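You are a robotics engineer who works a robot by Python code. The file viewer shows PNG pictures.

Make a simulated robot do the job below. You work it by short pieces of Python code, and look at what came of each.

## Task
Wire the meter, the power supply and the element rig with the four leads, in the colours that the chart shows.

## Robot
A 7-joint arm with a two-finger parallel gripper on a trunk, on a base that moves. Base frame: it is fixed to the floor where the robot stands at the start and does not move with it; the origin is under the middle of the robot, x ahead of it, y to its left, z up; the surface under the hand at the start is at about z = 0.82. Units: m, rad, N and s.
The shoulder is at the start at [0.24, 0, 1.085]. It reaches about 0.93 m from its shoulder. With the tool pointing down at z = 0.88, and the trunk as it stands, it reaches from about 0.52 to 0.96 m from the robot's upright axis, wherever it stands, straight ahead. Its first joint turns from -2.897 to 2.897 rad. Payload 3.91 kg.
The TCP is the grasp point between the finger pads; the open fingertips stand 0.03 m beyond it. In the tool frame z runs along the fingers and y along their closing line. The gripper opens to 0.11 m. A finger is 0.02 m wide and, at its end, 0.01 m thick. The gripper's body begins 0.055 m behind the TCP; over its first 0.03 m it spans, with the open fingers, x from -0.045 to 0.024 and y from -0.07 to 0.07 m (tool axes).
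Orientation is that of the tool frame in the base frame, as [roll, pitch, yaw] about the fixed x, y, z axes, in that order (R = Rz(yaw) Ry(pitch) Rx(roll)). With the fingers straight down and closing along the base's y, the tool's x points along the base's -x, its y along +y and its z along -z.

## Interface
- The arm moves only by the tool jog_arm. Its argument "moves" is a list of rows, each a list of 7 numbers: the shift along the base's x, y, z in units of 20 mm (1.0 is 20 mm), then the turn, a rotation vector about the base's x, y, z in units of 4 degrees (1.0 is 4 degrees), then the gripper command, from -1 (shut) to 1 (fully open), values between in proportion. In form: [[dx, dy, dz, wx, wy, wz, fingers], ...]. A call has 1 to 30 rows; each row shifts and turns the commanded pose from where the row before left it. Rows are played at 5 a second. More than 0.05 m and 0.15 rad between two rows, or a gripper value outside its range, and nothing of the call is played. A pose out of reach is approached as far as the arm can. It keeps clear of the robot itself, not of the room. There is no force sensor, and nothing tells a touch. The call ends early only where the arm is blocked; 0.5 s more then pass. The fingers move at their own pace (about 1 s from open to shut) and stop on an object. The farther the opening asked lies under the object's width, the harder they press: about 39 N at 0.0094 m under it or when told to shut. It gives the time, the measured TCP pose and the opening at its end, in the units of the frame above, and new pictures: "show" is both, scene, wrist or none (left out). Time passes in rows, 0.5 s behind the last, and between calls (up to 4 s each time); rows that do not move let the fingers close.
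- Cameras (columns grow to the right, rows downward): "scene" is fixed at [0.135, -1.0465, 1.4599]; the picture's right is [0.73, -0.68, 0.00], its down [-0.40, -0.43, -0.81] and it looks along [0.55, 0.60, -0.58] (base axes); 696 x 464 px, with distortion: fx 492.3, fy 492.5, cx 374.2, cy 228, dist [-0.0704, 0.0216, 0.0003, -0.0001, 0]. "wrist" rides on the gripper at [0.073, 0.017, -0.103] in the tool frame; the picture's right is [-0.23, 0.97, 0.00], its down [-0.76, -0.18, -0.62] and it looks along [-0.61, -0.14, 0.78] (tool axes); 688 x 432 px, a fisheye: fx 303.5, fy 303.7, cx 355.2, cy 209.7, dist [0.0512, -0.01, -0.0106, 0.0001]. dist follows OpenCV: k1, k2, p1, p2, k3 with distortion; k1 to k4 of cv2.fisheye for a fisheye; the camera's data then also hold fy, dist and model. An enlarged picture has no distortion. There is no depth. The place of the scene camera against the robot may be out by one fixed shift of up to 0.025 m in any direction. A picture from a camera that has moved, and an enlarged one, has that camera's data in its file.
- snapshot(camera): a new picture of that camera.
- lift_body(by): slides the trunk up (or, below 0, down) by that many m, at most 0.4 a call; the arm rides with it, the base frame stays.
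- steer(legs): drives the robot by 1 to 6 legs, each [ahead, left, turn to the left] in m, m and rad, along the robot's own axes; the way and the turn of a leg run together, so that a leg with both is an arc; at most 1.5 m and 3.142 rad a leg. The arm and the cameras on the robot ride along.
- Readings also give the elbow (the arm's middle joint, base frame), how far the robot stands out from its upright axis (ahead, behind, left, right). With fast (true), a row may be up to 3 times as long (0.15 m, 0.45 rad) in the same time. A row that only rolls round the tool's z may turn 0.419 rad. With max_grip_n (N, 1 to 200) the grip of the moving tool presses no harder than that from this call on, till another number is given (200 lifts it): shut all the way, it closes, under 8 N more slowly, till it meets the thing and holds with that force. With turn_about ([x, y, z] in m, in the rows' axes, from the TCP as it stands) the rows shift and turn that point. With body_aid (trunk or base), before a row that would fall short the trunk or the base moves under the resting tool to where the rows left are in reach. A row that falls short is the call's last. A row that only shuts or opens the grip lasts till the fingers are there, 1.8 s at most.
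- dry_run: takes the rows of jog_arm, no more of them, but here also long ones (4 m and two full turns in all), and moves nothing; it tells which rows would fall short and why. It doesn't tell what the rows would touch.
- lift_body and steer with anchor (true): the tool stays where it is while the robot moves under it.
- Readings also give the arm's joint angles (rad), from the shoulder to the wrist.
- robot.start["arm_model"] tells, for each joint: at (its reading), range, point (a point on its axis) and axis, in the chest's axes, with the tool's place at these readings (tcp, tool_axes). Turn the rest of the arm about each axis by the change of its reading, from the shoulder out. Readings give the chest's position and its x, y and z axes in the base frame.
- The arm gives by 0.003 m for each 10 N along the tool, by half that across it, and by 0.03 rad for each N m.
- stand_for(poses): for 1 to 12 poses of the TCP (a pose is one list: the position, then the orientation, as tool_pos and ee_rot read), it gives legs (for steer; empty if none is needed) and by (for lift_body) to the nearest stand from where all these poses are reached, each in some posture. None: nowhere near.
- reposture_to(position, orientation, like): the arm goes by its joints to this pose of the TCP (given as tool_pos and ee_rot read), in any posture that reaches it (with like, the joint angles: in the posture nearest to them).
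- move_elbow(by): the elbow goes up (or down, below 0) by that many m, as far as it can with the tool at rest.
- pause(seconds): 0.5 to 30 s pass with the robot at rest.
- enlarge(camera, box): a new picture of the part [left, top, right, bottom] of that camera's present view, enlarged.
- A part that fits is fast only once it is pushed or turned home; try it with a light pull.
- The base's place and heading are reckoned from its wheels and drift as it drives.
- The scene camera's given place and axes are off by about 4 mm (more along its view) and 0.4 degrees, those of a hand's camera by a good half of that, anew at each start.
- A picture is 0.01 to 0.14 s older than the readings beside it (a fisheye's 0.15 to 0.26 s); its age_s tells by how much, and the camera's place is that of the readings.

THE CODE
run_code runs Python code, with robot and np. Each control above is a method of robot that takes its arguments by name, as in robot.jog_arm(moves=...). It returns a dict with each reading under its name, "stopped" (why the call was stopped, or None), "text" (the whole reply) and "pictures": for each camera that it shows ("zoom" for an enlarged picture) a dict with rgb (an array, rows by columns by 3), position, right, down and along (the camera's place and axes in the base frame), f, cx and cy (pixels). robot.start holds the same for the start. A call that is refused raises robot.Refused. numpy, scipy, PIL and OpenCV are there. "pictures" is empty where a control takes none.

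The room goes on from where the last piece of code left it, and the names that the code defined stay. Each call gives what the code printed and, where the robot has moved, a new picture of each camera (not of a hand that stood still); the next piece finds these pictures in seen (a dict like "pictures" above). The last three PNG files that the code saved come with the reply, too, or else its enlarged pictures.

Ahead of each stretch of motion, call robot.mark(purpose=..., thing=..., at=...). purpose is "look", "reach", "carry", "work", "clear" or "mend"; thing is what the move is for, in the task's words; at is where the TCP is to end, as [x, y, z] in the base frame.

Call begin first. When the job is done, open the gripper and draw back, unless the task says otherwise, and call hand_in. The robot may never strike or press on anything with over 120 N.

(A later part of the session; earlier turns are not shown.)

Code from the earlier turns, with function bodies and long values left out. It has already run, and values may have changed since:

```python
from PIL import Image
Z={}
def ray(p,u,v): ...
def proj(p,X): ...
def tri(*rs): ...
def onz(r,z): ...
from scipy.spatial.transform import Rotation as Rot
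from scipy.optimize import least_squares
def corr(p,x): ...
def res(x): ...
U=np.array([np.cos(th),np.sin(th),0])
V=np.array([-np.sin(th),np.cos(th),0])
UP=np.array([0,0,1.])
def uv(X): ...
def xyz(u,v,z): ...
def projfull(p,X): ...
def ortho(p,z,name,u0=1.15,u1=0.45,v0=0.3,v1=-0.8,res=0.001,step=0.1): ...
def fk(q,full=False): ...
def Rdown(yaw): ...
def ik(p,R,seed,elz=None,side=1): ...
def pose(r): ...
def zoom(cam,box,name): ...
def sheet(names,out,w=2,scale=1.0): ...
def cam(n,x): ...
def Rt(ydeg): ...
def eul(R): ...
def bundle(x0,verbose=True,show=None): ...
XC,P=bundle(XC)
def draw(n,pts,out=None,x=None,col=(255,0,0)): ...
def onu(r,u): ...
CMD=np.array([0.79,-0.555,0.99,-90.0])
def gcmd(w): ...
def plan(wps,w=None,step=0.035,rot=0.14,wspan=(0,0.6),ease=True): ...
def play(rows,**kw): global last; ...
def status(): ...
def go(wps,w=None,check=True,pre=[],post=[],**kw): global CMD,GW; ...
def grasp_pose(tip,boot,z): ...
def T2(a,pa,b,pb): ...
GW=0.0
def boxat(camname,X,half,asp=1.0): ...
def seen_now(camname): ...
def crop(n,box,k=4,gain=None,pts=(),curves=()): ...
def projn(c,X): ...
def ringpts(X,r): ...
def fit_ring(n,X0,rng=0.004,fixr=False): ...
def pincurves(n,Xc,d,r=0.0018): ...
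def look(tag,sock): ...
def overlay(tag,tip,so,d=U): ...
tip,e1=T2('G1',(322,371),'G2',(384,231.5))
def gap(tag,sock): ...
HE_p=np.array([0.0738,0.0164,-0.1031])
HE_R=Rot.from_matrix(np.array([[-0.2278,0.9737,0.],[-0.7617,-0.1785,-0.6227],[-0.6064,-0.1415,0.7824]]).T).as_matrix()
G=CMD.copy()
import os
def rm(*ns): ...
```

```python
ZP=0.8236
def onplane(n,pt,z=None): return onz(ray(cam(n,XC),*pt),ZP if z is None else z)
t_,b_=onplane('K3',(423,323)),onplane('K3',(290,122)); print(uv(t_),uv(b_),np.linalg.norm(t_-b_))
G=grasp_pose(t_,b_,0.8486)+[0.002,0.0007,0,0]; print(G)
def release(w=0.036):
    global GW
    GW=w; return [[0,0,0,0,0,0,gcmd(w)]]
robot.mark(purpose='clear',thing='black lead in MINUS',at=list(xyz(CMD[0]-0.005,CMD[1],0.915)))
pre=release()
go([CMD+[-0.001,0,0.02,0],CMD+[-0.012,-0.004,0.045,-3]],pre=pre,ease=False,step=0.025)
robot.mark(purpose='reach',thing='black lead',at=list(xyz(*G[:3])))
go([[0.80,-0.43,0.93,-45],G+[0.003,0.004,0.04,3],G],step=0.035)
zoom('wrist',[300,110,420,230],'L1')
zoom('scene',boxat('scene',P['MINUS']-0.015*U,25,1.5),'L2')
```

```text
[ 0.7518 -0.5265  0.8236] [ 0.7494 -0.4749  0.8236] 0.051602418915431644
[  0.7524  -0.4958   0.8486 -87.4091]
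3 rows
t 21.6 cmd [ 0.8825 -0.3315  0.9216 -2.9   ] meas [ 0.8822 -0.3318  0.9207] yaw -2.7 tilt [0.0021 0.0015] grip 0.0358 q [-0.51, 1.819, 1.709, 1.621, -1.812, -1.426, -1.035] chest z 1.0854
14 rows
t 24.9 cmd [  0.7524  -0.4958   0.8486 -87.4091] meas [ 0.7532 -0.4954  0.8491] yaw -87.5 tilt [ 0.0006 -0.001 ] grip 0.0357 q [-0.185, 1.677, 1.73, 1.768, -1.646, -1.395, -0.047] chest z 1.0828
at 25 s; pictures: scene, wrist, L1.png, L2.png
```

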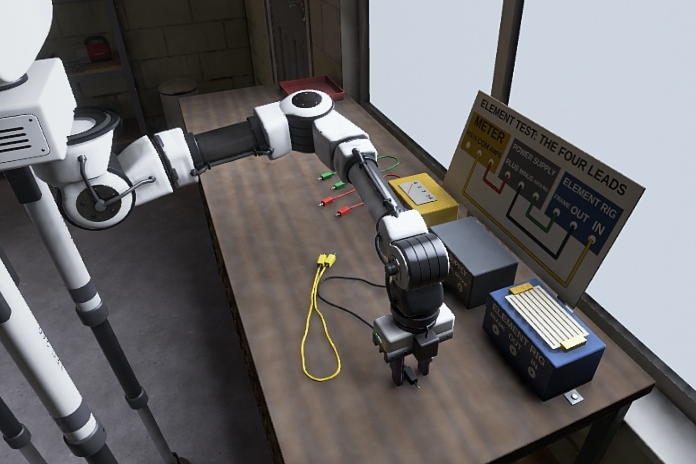

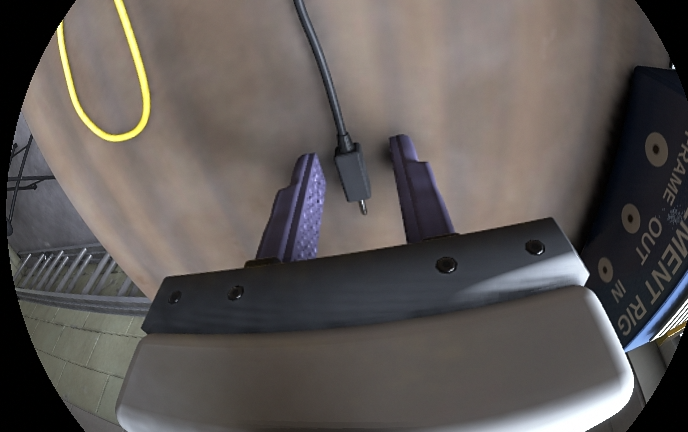

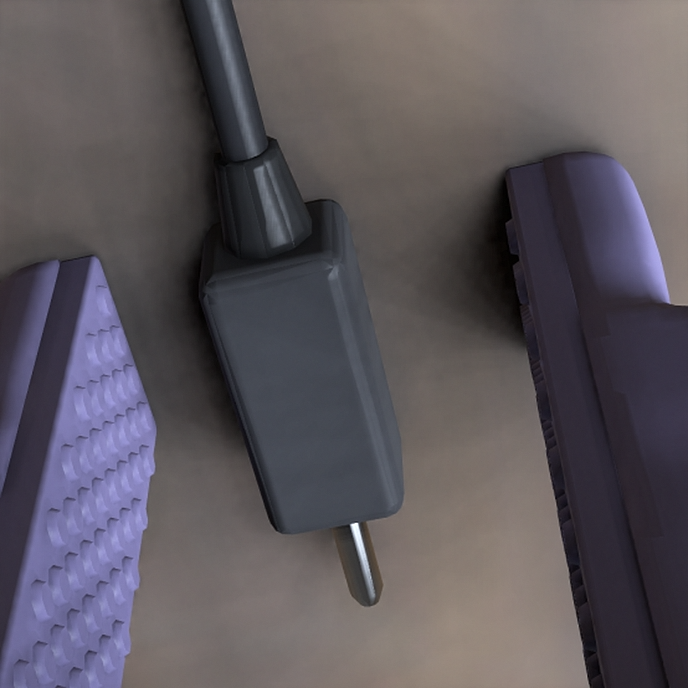

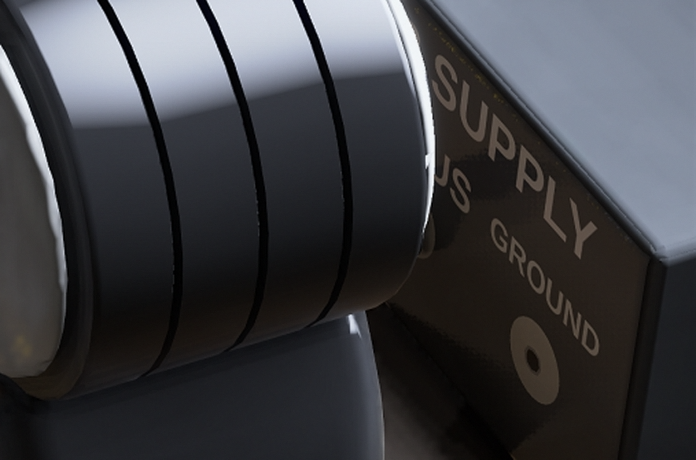

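```python
def grip():
    global GW
    GW=0.0; r=play([[0,0,0,0,0,0,-1.0]]); print('grip',r['grip_width'])
    assert 0.009<r['grip_width']<0.017
grip()
S=uv(P['OUT']); pre=np.array([S[0]-0.037,S[1],0.8764,0.1])
robot.mark(purpose='carry',thing='black lead to OUT',at=list(xyz(*pre[:3])))
go([CMD+[0.006,-0.003,0.025,8],[0.81,-0.528,0.888,-35],[0.858,S[1],0.878,-2],pre],step=0.03)
a1,a2=look('M','OUT')
crop('M1',[150,200,450,600],2);crop('M2',[260,130,480,330],4);sheet(['M1_','M2_'],'s1'); rm('M1')
```

```text
grip 0.0116
14 rows
t 28.8 cmd [ 0.8764 -0.5377  0.8764  0.1   ] meas [ 0.8763 -0.5382  0.878 ] yaw 0.0 tilt [-0.001   0.0026] grip 0.0116 q [0.024, 1.696, 1.763, 1.199, -1.759, -1.442, -1.206] chest z 1.0846
(array([353.6211, 460.9127]), array([ 0.6767, -0.8146,  0.8529]), np.float64(0.008999993830433565), 30) (array([395.1649, 212.4494]), array([ 0.676 , -0.8164,  0.8485]), np.float64(0.008999979439644043), 48)
at 29 s; pictures: scene, wrist, M2.png, s1.png
```

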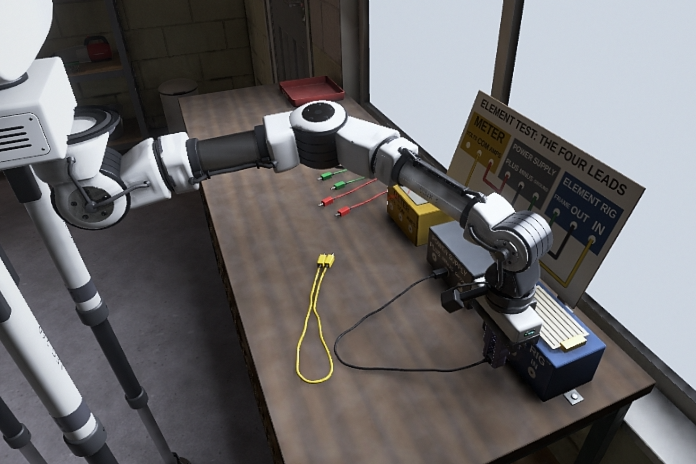

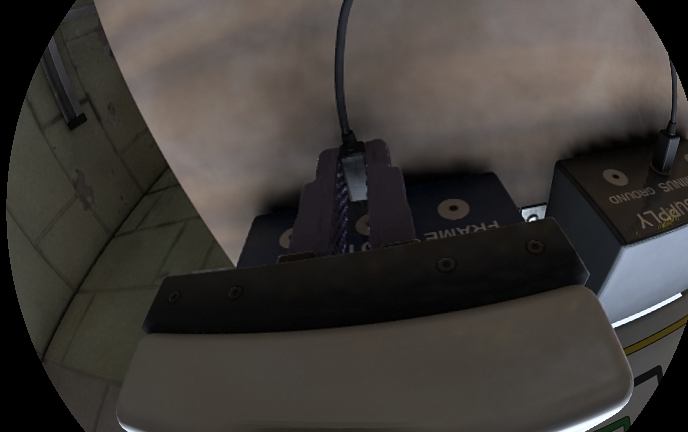

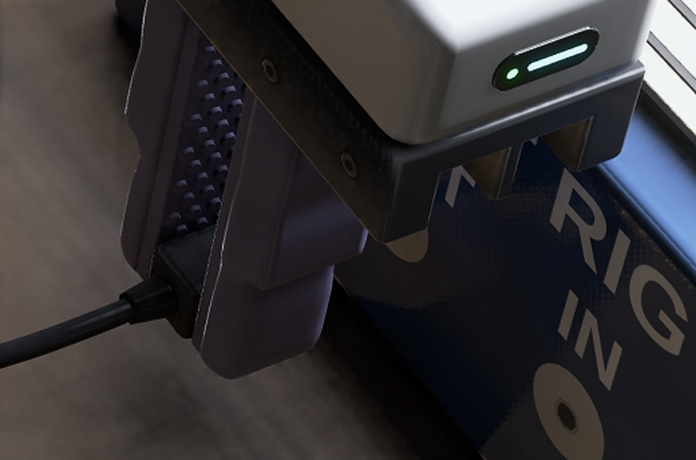

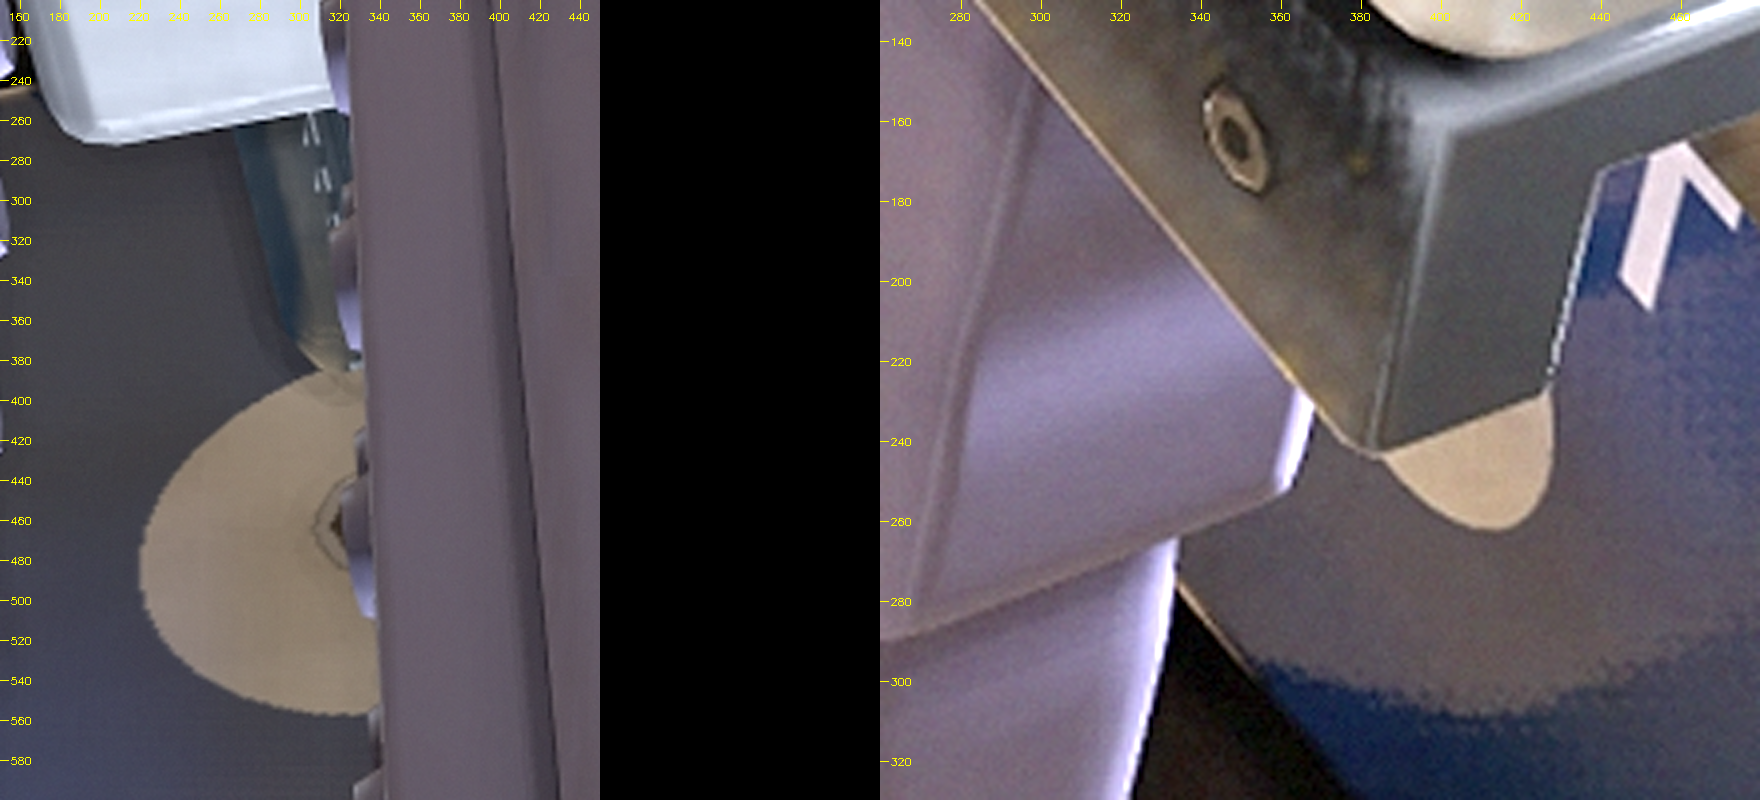

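```python
Wn=seen_now('wrist')
def wz(name,X,half=30):
    a=projfull(Wn,np.array(X)); zoom('wrist',[a[0]-half,a[1]-half,a[0]+half,a[1]+half],name); rm(name)
for k in('FRAME','IN','GROUND'): wz('M'+k,P[k]+0.004*UP)
zoom('wrist',[310,110,390,190],'M3'); rm('M3')
for k in('FRAME','IN','GROUND'):
    a=fit_ring('M'+k,P[k]+0.004*UP,fixr=(k=='IN'),rng=0.004); print(k,a,uv(a[1]-P[k]))
    crop('M'+k,[94,94,594,594],1,curves=[(projn(cam('M'+k,XC),ringpts(a[1],a[2])),(0,255,0))])
print(uv(a1[1]-P['OUT']))
sheet(['MFRAME_','MIN_','MGROUND_'],'s1',w=3)
crop('M3',[150,50,500,500],2); crop('M2',[90,200,260,370],5); sheet(['M3_','M2_'],'s2')
```

```text
FRAME (array([339.2717, 352.0061]), array([ 0.6922, -0.7711,  0.8525]), np.float64(0.00884444393257992), 120) [-0.     -0.0001  0.0041]
IN (array([412.1672, 339.3797]), array([ 0.6609, -0.8575,  0.8536]), np.float64(0.008999523511769112), 55) [-0.      0.0039  0.005 ]
GROUND (array([257.4012, 367.2884]), array([ 0.7297, -0.6663,  0.8517]), np.float64(0.008961957280751465), 120) [-0.     -0.0028  0.0031]
[-0.      0.0018  0.0043]
at 29 s; pictures: s1.png, s2.png
```

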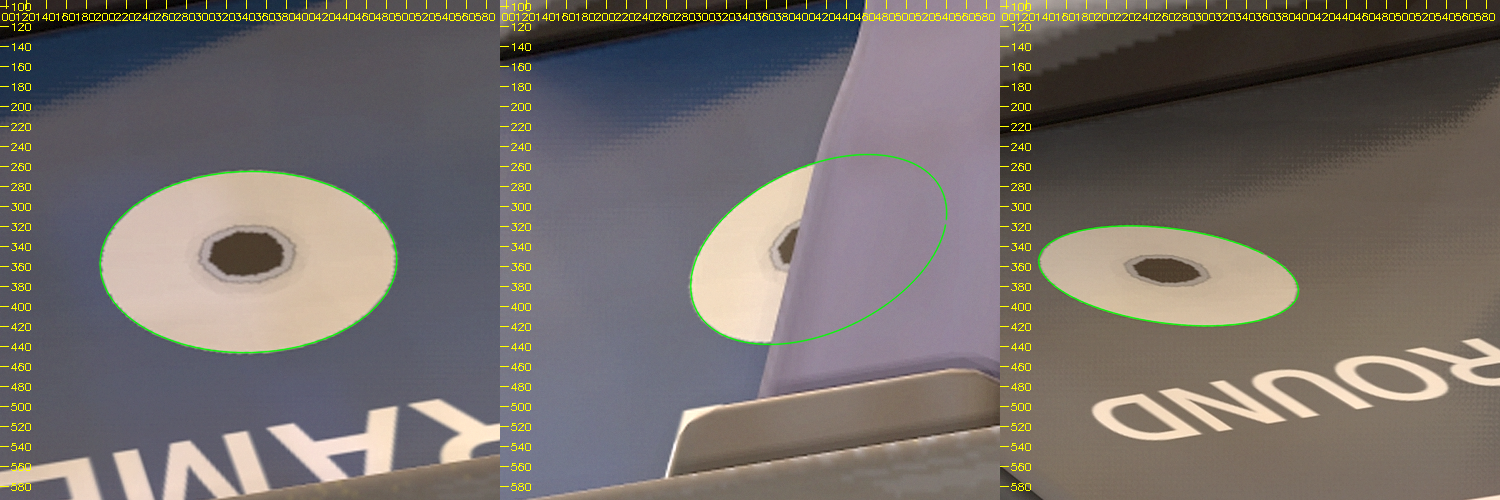

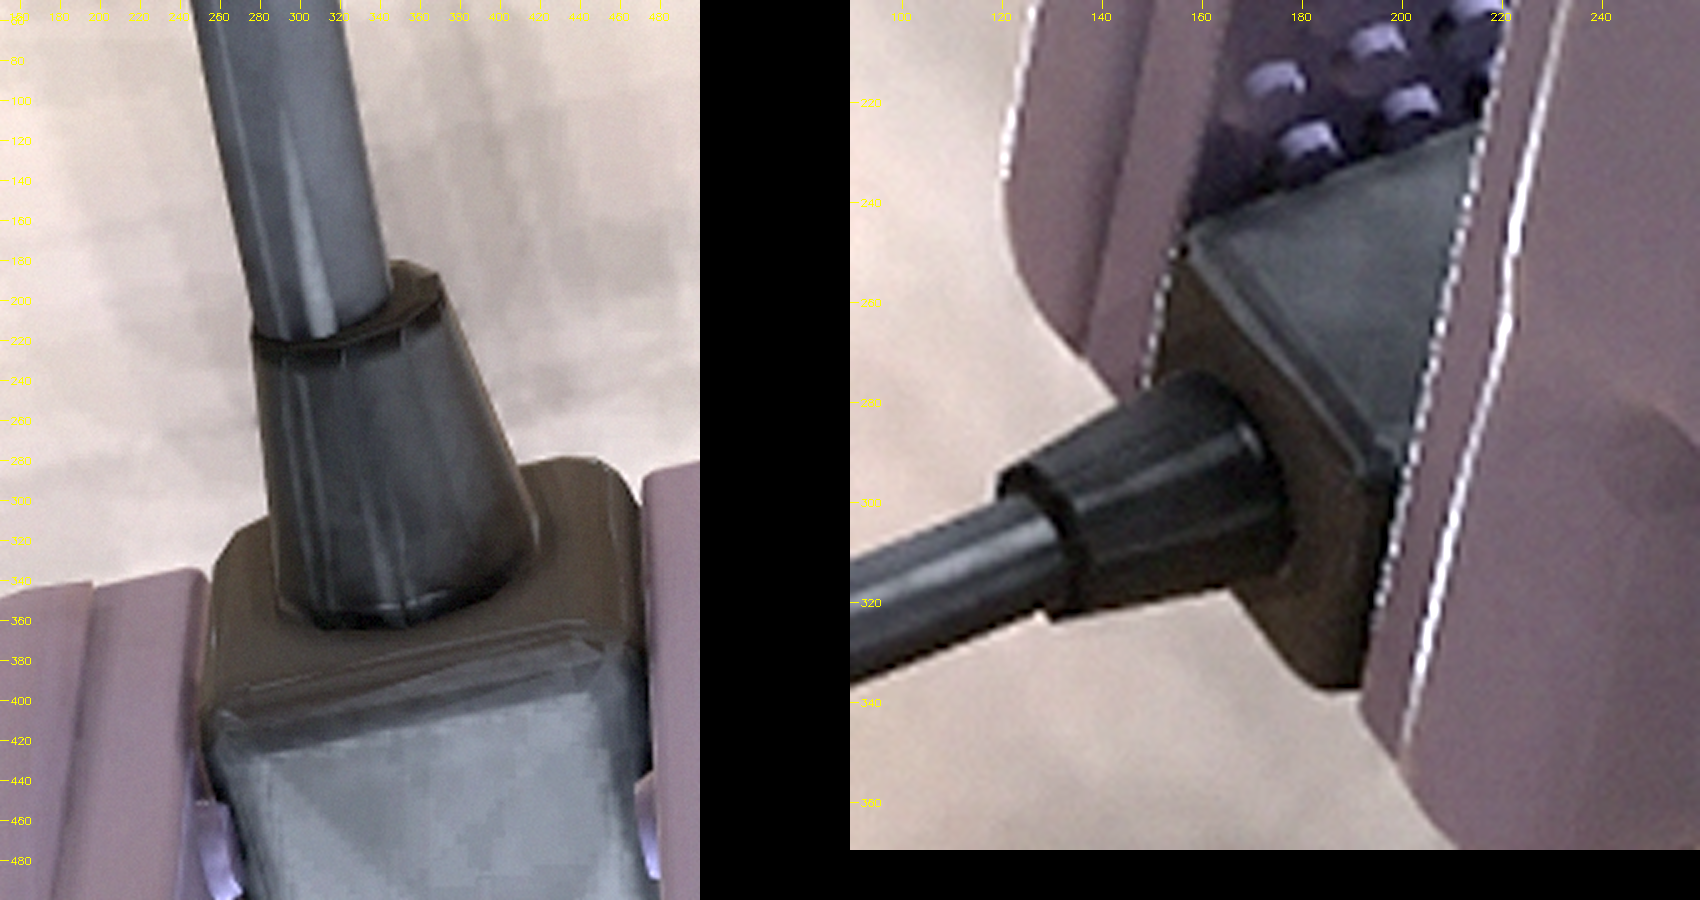

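```python
def shifted(n,d):
    c=cam(n,XC); R=Rot.from_rotvec(xyz(*d[3:6])).as_matrix(); c=dict(c); c['position']=c['position']+xyz(*d[:3])
    for a in('right','down','along'): c[a]=R@c[a]
    return c
def pnp(obs):
    def f(d):
        out=[]
        for n,k,px,sg in obs:
            o,dd=ray(shifted(n,d),*px); out+=list(np.cross(P[k]-o,dd)/sg)
        return np.r_[out,d[:3]/0.004,d[3:]/0.004]
    s=least_squares(f,np.zeros(6)); print('cam shift',s.x,'cost',round(s.cost,1)); return s.x
obs=[('MFRAME','FRAME',(339.27,352.0),0.00015),('MGROUND','GROUND',(257.4,367.3),0.0002),('MIN','IN',(412.2,339.4),0.0003),('M1','OUT',a1[0],0.0002)]
dM=pnp(obs)
so=onu(ray(shifted('M1',dM),*a1[0]),uv(P['OUT'])[0]); print('so',uv(so),uv(P['OUT']))
boot,e=tri(ray(shifted('M3',dM),324,205),ray(cam('M2',XC),126.5,308)); print('boot',uv(boot),e)
o,d=ray(shifted('M1',dM),320,364)
for zz in(boot[2]-0.001,boot[2],boot[2]+0.001):
    tp_=onz((o,d),zz); print(uv(tp_),np.linalg.norm(tp_-boot),uv(P['OUT']-tp_))
# reference: range of the pin end from the camera at the first plug
print('range ref',np.linalg.norm(tip-cam('G1',XC)['position']))
tp_=o+d*np.linalg.norm(tip-cam('G1',XC)['position']); print('by range',uv(tp_),uv(P['OUT']-tp_))
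# reference boot at first plug
cG=cam('G2',XC); rb=ray(cG,177,291); print('G boot on v plane',uv(rb[0]+rb[1]*((tip-rb[0])@V)/(rb[1]@V)),uv(tip))
print('scene socket check',uv(onu(ray(cam('M2',XC),*a2[0]),uv(P['OUT'])[0])))
```

```text
cam shift [-0.004  -0.0004  0.0005  0.0002  0.0005 -0.0063] cost 2.7
so [ 0.9134 -0.5376  0.8485] [ 0.9134 -0.5377  0.8486]
boot [ 0.856  -0.5375  0.8497] [np.float64(0.0008409268691797545), np.float64(0.0008409268691796616)]
[ 0.9044 -0.5381  0.8487] 0.04844323009279586 [ 0.0089  0.0004 -0.0001]
[ 0.9036 -0.538   0.8497] 0.04763226230556182 [ 0.0097  0.0003 -0.0011]
[ 0.9028 -0.5378  0.8507] 0.04684263128618741 [ 0.0105  0.0002 -0.0021]
range ref 0.16723709439322088
by range [ 0.9034 -0.5379  0.8499] [ 0.01    0.0003 -0.0014]
G boot on v plane [ 0.8616 -0.3283  0.8491] [ 0.9104 -0.3283  0.8484]
scene socket check [ 0.9134 -0.5378  0.8485]
at 29 s; pictures: none, as the robot has not moved
```

```python
last=robot.pause(seconds=0.5); status()
a1,a2=look('M','OUT'); rm('M1','M2')
Wn=seen_now('wrist')
obs=[('M1','OUT',a1[0],0.0002)]
for k in('FRAME','IN','GROUND'):
    wz('M'+k,P[k]); a=fit_ring('M'+k,P[k],fixr=(k=='IN'),rng=0.004); print(k,a,uv(a[1]-P[k])); obs.append(('M'+k,k,a[0],0.0002))
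zoom('wrist',[310,110,390,190],'M3'); rm('M3')
dM=pnp(obs)
crop('M1',[150,200,450,600],2); crop('M3',[150,50,500,500],2); crop('M2',[90,200,260,370],5); sheet(['M1_','M3_','M2_'],'s2',w=3)
```

```text
t 29.3 cmd [ 0.8764 -0.5377  0.8764  0.1   ] meas [ 0.8763 -0.5381  0.8779] yaw -0.0 tilt [0.     0.0006] grip 0.0116 q [0.024, 1.696, 1.763, 1.199, -1.759, -1.44, -1.206] chest z 1.0846
(array([351.7414, 439.223 ]), array([ 0.6766, -0.8147,  0.8506]), np.float64(0.009000053644515884), 53) (array([395.3359, 212.2463]), array([ 0.676 , -0.8165,  0.8486]), np.float64(0.00900021317741724), 43)
FRAME (array([362.4749, 364.8899]), array([ 0.6924, -0.7704,  0.8505]), np.float64(0.008968977734769141), 120) [0.     0.0007 0.002 ]
IN (array([386.1645, 362.4484]), array([ 0.6606, -0.8584,  0.8512]), np.float64(0.009000033555172697), 58) [-0.      0.0029  0.0026]
GROUND (array([307.2412, 377.9961]), array([ 0.7303, -0.6645,  0.85  ]), np.float64(0.009035417023088962), 120) [-0.     -0.0008  0.0014]
cam shift [-0.0022 -0.0011  0.0005  0.0008  0.0002 -0.0033] cost 0.9
at 29 s; pictures: scene, wrist
```

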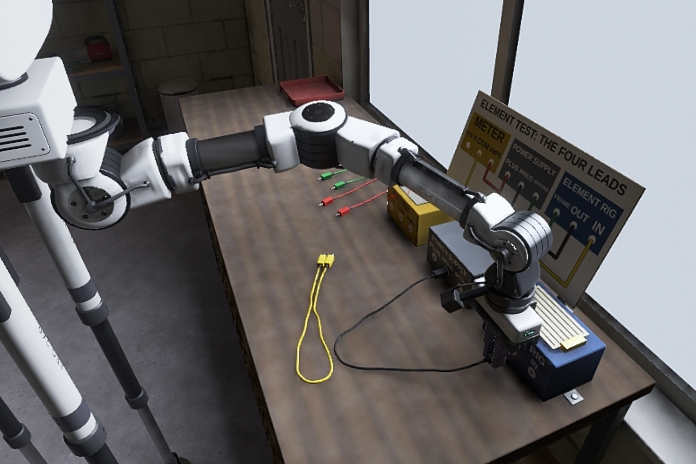

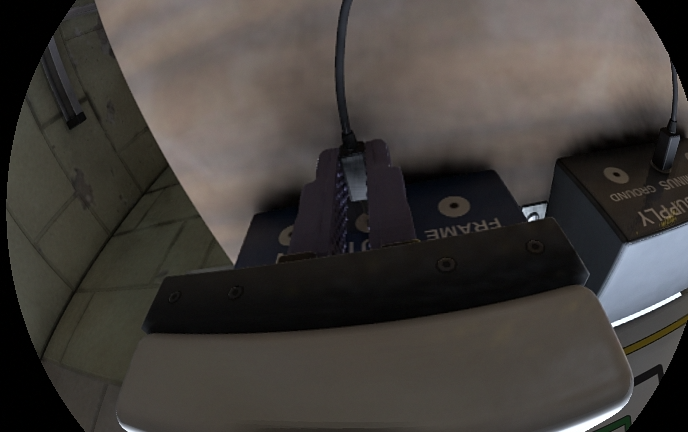

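View /workdir/runs/start0/s2.png

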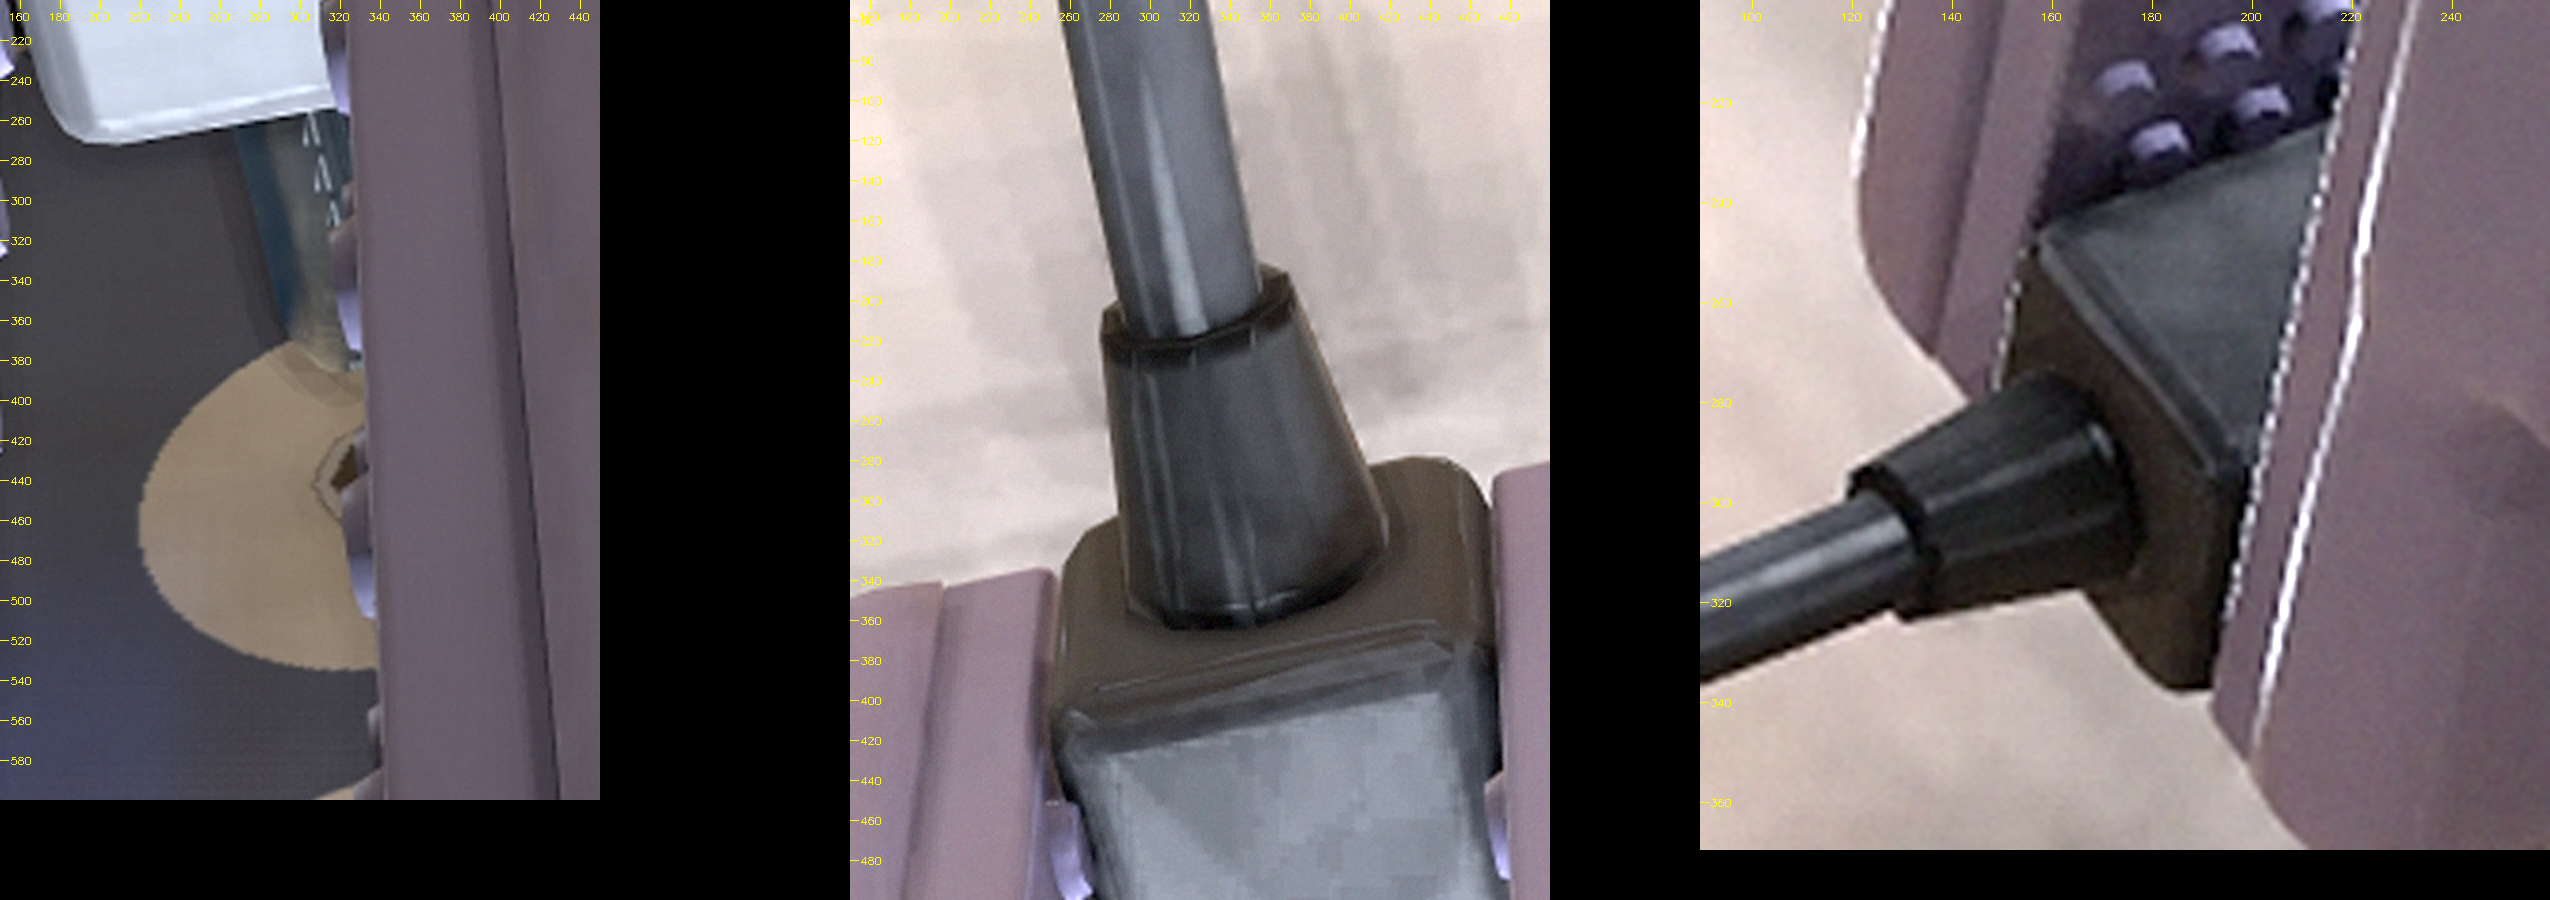

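```python
boot,e=tri(ray(shifted('M3',dM),324,205),ray(cam('M2',XC),126.5,308)); print('boot',uv(boot),e)
o,d=ray(shifted('M1',dM),320,364)
for zz in(boot[2]-0.001,boot[2],boot[2]+0.001):
    tp_=onz((o,d),zz); print(uv(tp_),np.linalg.norm(tp_-boot),uv(P['OUT']-tp_))
RNG=np.linalg.norm(tip-cam('G1',XC)['position'])
tp_=o+d*RNG; print('by range',uv(tp_),uv(P['OUT']-tp_))
```

```text
boot [ 0.8568 -0.5376  0.85  ] [np.float64(3.8253122534152876e-05), np.float64(3.8253122533820155e-05)]
[ 0.906  -0.5384  0.849 ] 0.04924632883709753 [ 0.0074  0.0007 -0.0005]
[ 0.9052 -0.5382  0.85  ] 0.04843420557207955 [ 0.0082  0.0006 -0.0015]
[ 0.9044 -0.5381  0.851 ] 0.047643046826585746 [ 0.009   0.0004 -0.0025]
by range [ 0.9053 -0.5383  0.8499] [ 0.0081  0.0006 -0.0013]
at 29 s; pictures: none, as the robot has not moved
```

```python
def hold(n=2): return [[0,0,0,0,0,0,gcmd(GW)]]*n
def enter(off,thing,depth=0.004):
    global HOME
    HOME=CMD[0]+off[0]+0.0140
    gp=off[0]-0.0018
    G=CMD+[gp+depth,off[1],off[2],0]
    robot.mark(purpose='work',thing=thing,at=list(xyz(*G[:3])))
    go([CMD+[max(gp-0.003,0.0005),off[1],off[2],0],G],step=0.003,post=hold(1))
def wview(tag):
    zoom('wrist',[330,150,410,230],tag); rm(tag); crop(tag,[100,300,450,688],2); Image.fromarray(Z[tag+'_']['rgb']).save('v_'+tag+'.png')
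enter([0.0081,0.0006,-0.0013],'black lead into OUT'); print('home',HOME)
wview('N1')
```

```text
7 rows
t 30.9 cmd [ 0.8867 -0.5371  0.8751  0.1   ] meas [ 0.8863 -0.5364  0.876 ] yaw -0.1 tilt [-0.002   0.0006] grip 0.0116 q [0.035, 1.686, 1.759, 1.154, -1.756, -1.447, -1.171] chest z 1.0846
home 0.8984874774488179
at 31 s; pictures: scene, wrist, v_N1.png
```

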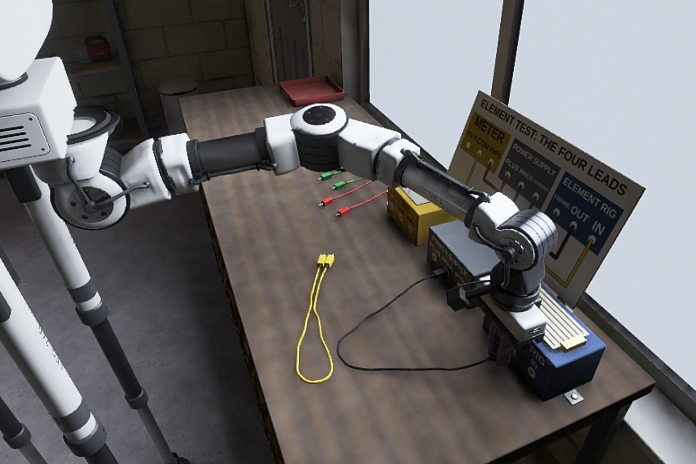

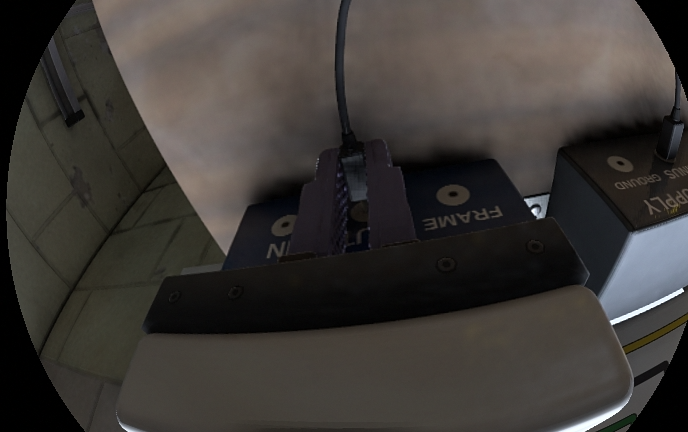

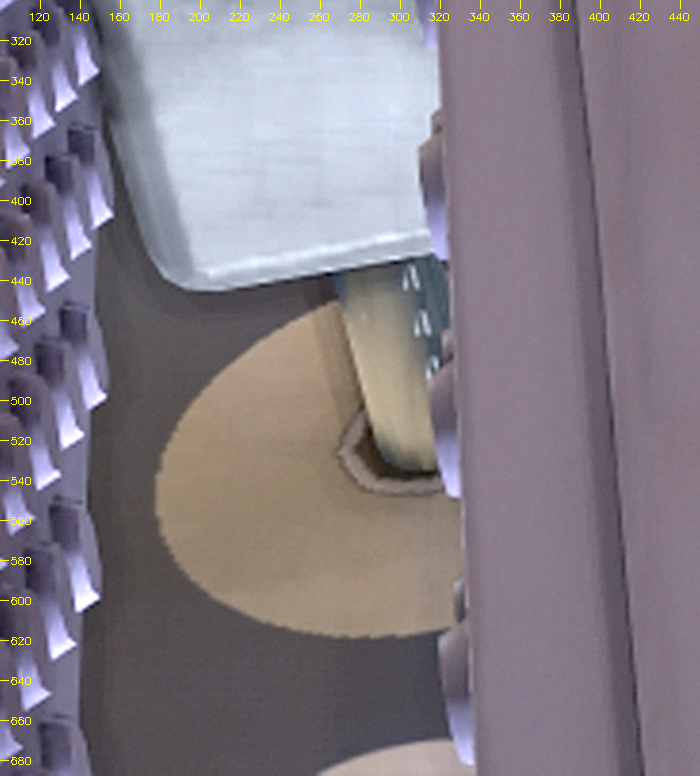

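```python
def press(thing,tag,over=0.006):
    G=CMD.copy(); G[0]=HOME+over
    robot.mark(purpose='work',thing=thing,at=list(xyz(HOME,G[1],G[2])))
    go([G],step=0.004,post=hold(1))
    c=zoom('wrist',[330,150,410,230],tag+'a'); Z[tag+'a']=c
    h=uv(pose(last)[0])[0]; print('pressed at',h,'lag',CMD[0]-h)
    return h
def pull(thing,tag,h):
    G=CMD.copy(); G[0]=h-0.0015
    robot.mark(purpose='work',thing=thing+', light pull',at=list(xyz(h,G[1],G[2])))
    go([G],step=0.005,post=hold(1))
    zoom('wrist',[330,150,410,230],tag+'b')
    crop(tag+'a',[100,300,400,600],2);crop(tag+'b',[100,300,400,600],2);sheet([tag+'a_',tag+'b_'],'v_'+tag)
def zoom(cam,box,name,save=False):
    r=robot.enlarge(camera=cam,box=[int(b) for b in box]); p=r['pictures']['zoom']; p['cam']=cam; p['tool']=pose(last); Z[name]=p
    if save: Image.fromarray(p['rgb']).save(name+'.png')
    return p
h=press('black lead into OUT','O')
assert abs(h-HOME)<0.002
pull('black lead in OUT','O',(h+HOME)/2)
zoom('scene',[295,240,365,287],'O3',True)
ortho(seen_now('scene'),0.819,'o1')
```

```text
8 rows
t 32.5 cmd [ 0.9045 -0.5371  0.8751  0.1   ] meas [ 0.8986 -0.5376  0.876 ] yaw -0.0 tilt [-0.015   0.0026] grip 0.0116 q [0.063, 1.67, 1.754, 1.073, -1.759, -1.47, -1.122] chest z 1.0844
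pressed at 0.8986321278677347 lag 0.005855349581083136
4 rows
t 33.4 cmd [ 0.8971 -0.5371  0.8751  0.1   ] meas [ 0.8983 -0.5375  0.8757] yaw 0.0 tilt [-0.      0.0006] grip 0.0116 q [0.056, 1.686, 1.775, 1.1, -1.768, -1.443, -1.138] chest z 1.0851
at 33 s; pictures: scene, wrist, v_O.png, O3.png, o1.png
```

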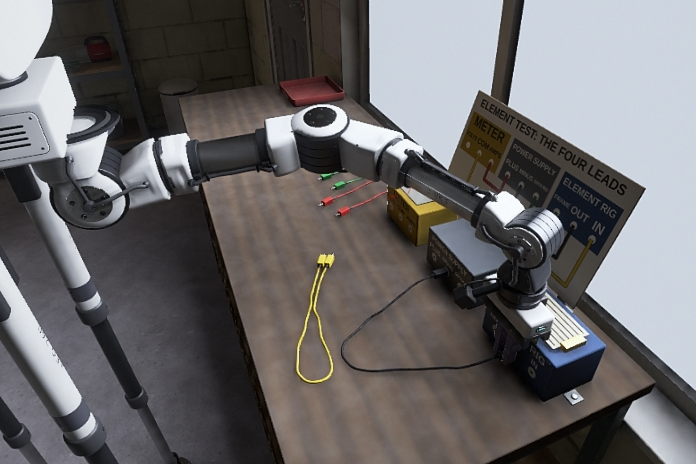

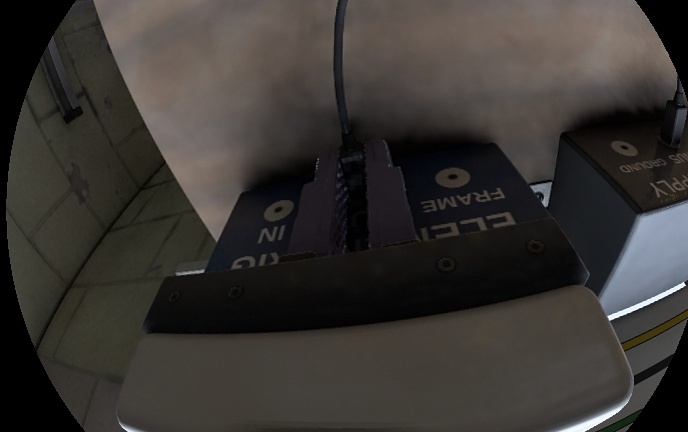

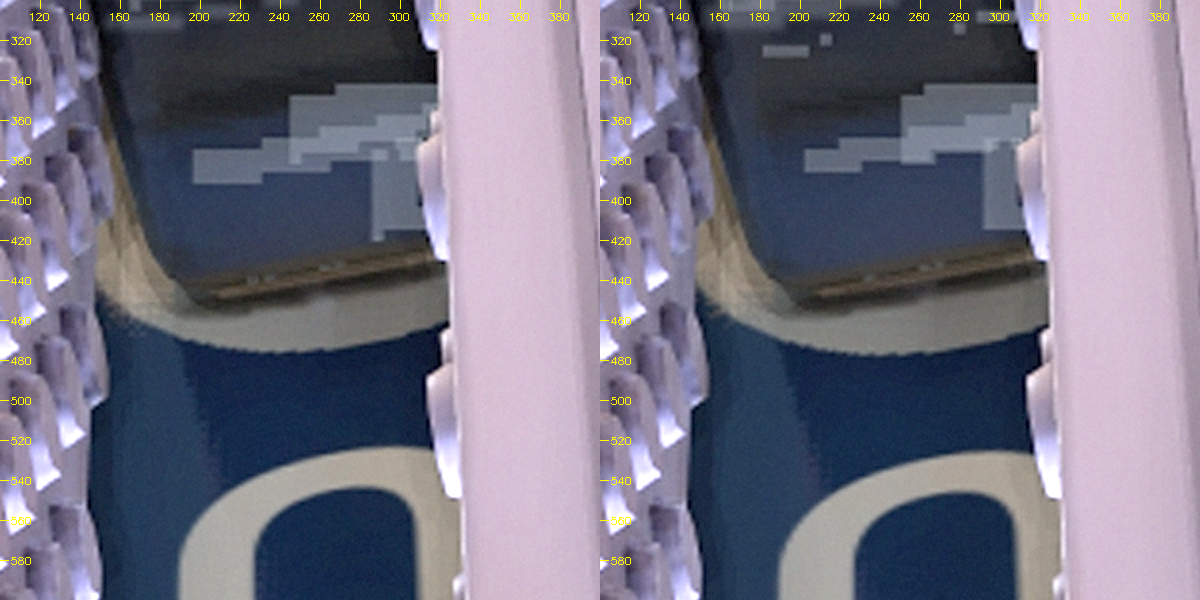

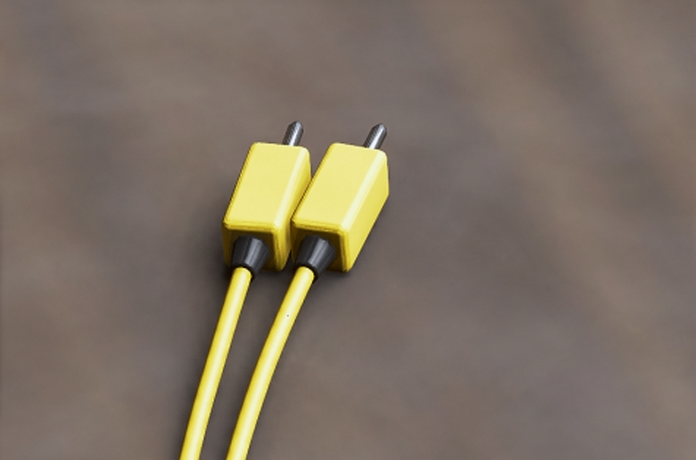

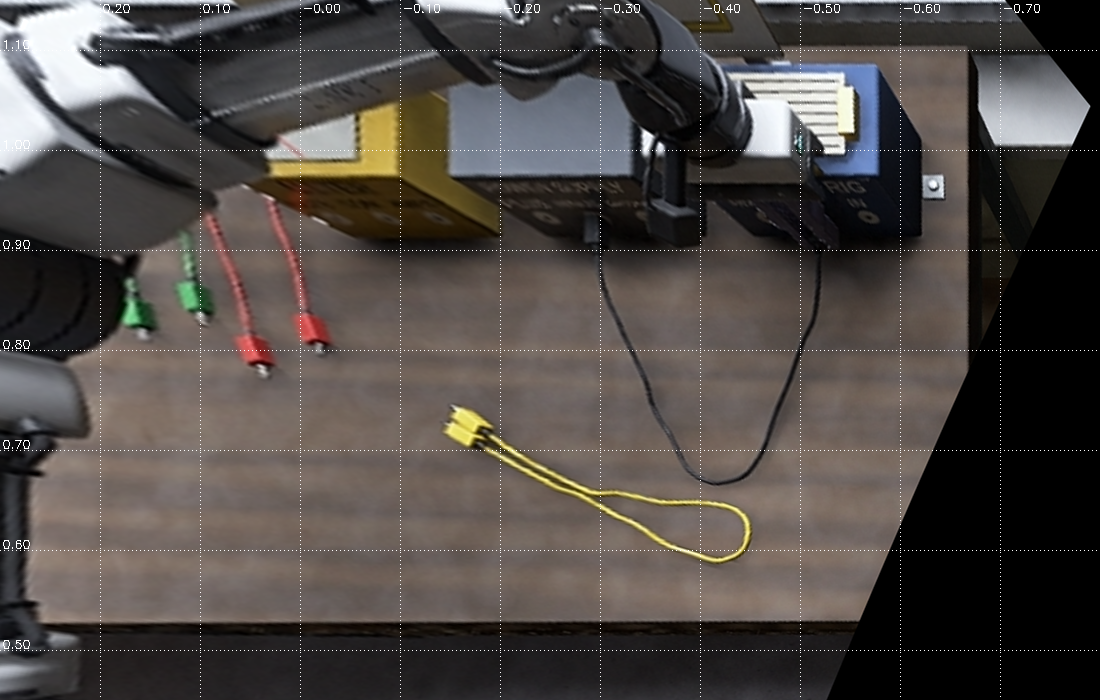

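```python
t1,b1=onplane('O3',(296,124)),onplane('O3',(244,268)); t2,b2=onplane('O3',(380,126)),onplane('O3',(306,268))
for t_,b_ in((t1,b1),(t2,b2)): print(uv(t_),uv(b_),np.linalg.norm(t_-b_),grasp_pose(t_,b_,0.8486))
GY2=grasp_pose(t2,b2,0.8486)
def fl(G,f,l=0,z=0,yaw=0):
    a=np.radians(G[3]); return G+np.array([f*np.cos(a)-l*np.sin(a),f*np.sin(a)+l*np.cos(a),z,yaw])
front=fl(GY2,0.046,-0.005,0.012); print(front)
robot.mark(purpose='clear',thing='black lead in OUT',at=list(xyz(CMD[0]-0.012,CMD[1],0.92)))
go([CMD+[-0.001,0,0.02,0],CMD+[-0.012,0.006,0.045,2]],pre=release(0.030),ease=False,step=0.025)
robot.mark(purpose='reach',thing='yellow lead',at=list(xyz(*front[:3])))
go([[0.81,-0.33,0.94,30],front+[0.004,-0.01,0.035,-3],front],step=0.04,post=hold(1))
zoom('wrist',[290,30,430,170],'P1',True)
zoom('scene',[290,230,360,277],'P2',True)
zoom('scene',[470,325,560,385],'P3',True)
```

```text
[ 0.727  -0.1498  0.8236] [ 0.7019 -0.1905  0.8236] 0.047814678373375816 [ 0.7113 -0.1753  0.8486 58.4218]
[ 0.7432 -0.1576  0.8236] [ 0.7136 -0.1956  0.8236] 0.048166518268533486 [ 0.7247 -0.1812  0.8486 52.1325]
[ 0.7569 -0.148   0.8606 52.1325]
3 rows
t 34.9 cmd [ 0.8851 -0.5311  0.9201  2.1   ] meas [ 0.8854 -0.5321  0.9203] yaw 1.7 tilt [-0.001  -0.0016] grip 0.0298 q [0.012, 1.745, 1.719, 1.18, -1.787, -1.501, -1.21] chest z 1.085
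15 rows
t 38.3 cmd [ 0.7569 -0.148   0.8606 52.1325] meas [ 0.7556 -0.1488  0.8605] yaw 51.9 tilt [ 0.0008 -0.0032] grip 0.0298 q [-1.129, 1.778, 1.742, 2.175, -1.651, -1.309, -1.93] chest z 1.0856
at 38 s; pictures: scene, wrist, P1.png, P2.png, P3.png
```

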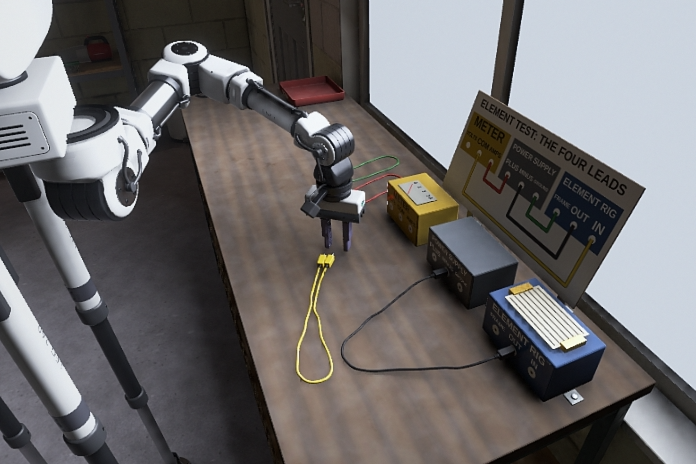

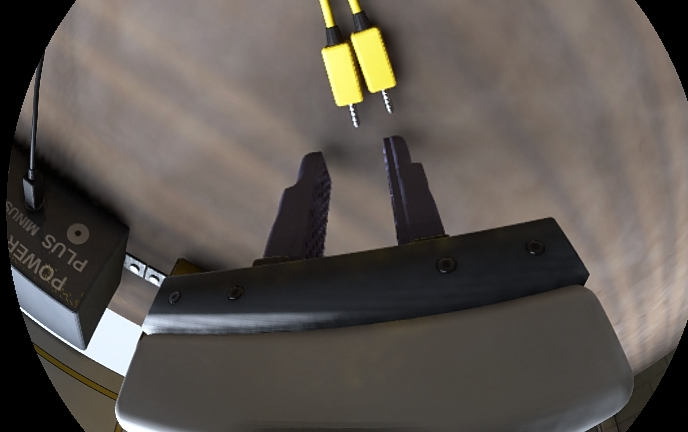

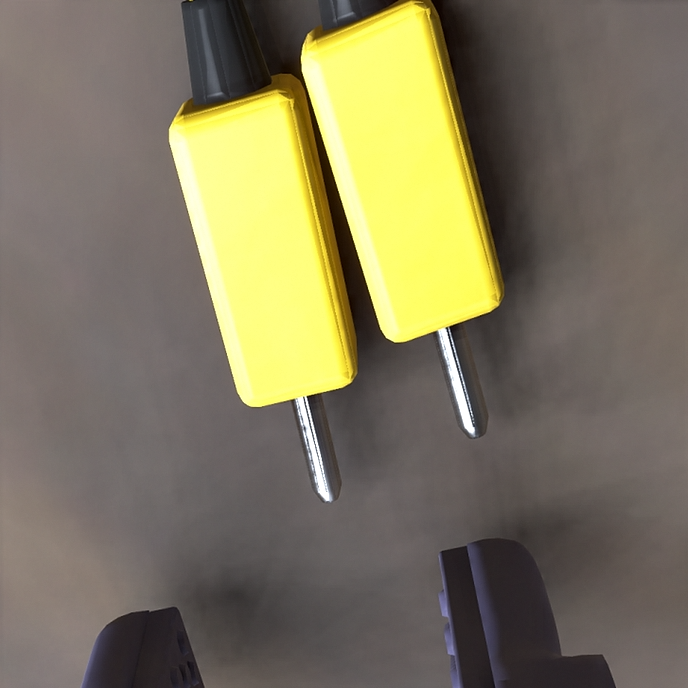

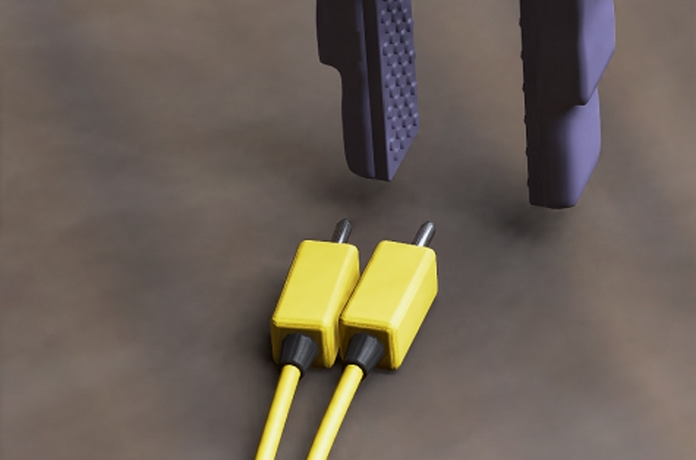

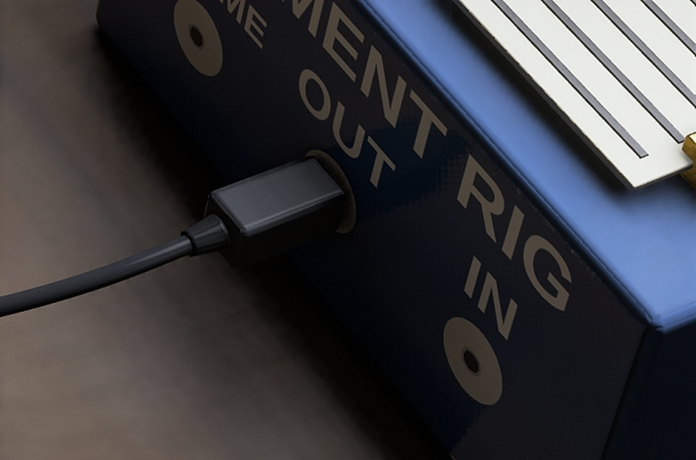

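```python
def rel(X):
    d=uv(X)-CMD[:3]; a=np.radians(CMD[3]); return np.array([d[0]*np.cos(a)+d[1]*np.sin(a),-d[0]*np.sin(a)+d[1]*np.cos(a),d[2]])*1000
for nm,pa,pb in[('Lfinger',(440,551),(389,181)),('Rfinger',(176,607),(531,204)),('y1tip',(473,425),(345,225)),('y2tip',(327,489),(430,228)),('y2 FR',(246,402),(434,250)),('y2 FL',(348,382),(383,242)),('y2 RR',(174,134),(391,330)),('y2 RL',(290,103),(342,320)),('y1 FR',(392,340),(355,246)),('y1 FL',(498,305),(303,241)),('y1 RR',(306,52),(326,324))]:
    X,e=T2('P1',pa,'P2',pb); print(nm,np.round(rel(X),1),e)
```

```text
Lfinger [ -8.4  17.4 -34.2] 2.2
Rfinger [ -8.1 -14.6 -34.7] 2.0
y1tip [-20.9  23.4 -37.7] 2.4
y2tip [-16.8   5.8 -38.5] 2.6
y2 FR [-30.5   0.1 -32.6] 2.6
y2 FL [-30.3  11.2 -32.6] 2.2
y2 RR [-56.6   0.4 -33. ] 1.7
y2 RL [-56.5  11.4 -32.7] 2.3
y1 FR [-33.5  16.5 -32.2] 2.4
y1 FL [-34.7  27.6 -32. ] 2.3
y1 RR [-60.2  13.7 -31.3] 2.7
at 38 s; pictures: none, as the robot has not moved
```

```python
zoom('wrist',[285,5,425,145],'P4',True)
def toolray(n,u_,v_):
    c=Z[n]; d=np.array([(u_-c['cx'])/c['f'],(v_-c['cy'])/c['f'],1.]); d=HE_R@Rot.from_rotvec(XC[9:12]).as_matrix()@d
    return HE_p+HE_R@XC[6:9],d/np.linalg.norm(d)
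o,d=toolray('G1',322,371); print('pin end in tool frame',o+d*RNG)
ZT=(o+d*RNG)[2]
def tz(n,px,z): return onz(toolray(n,*px),z)
a,b=tz('M1',(320,364),ZT),tz('M3',(324,205),ZT); print(a,b,np.linalg.norm(a-b))
a,b=tz('L1',(366,590),ZT),tz('L1',(246,150),ZT); print(a,b,np.linalg.norm(a-b))
for px in[(440,551),(176,607)]: print('finger',tz('P1',px,0.03))
```

```text
pin end in tool frame [-0.0307  0.0007  0.0262]
[-0.0301  0.0007  0.0262] [0.0183 0.0013 0.0262] 0.04835541735378047
[-0.03   -0.0011  0.0262] [ 0.0181 -0.001   0.0262] 0.04808744350886813
finger [0.0099 0.0169 0.03  ]
finger [ 0.0099 -0.0142  0.03  ]
at 38 s; pictures: P4.png
```

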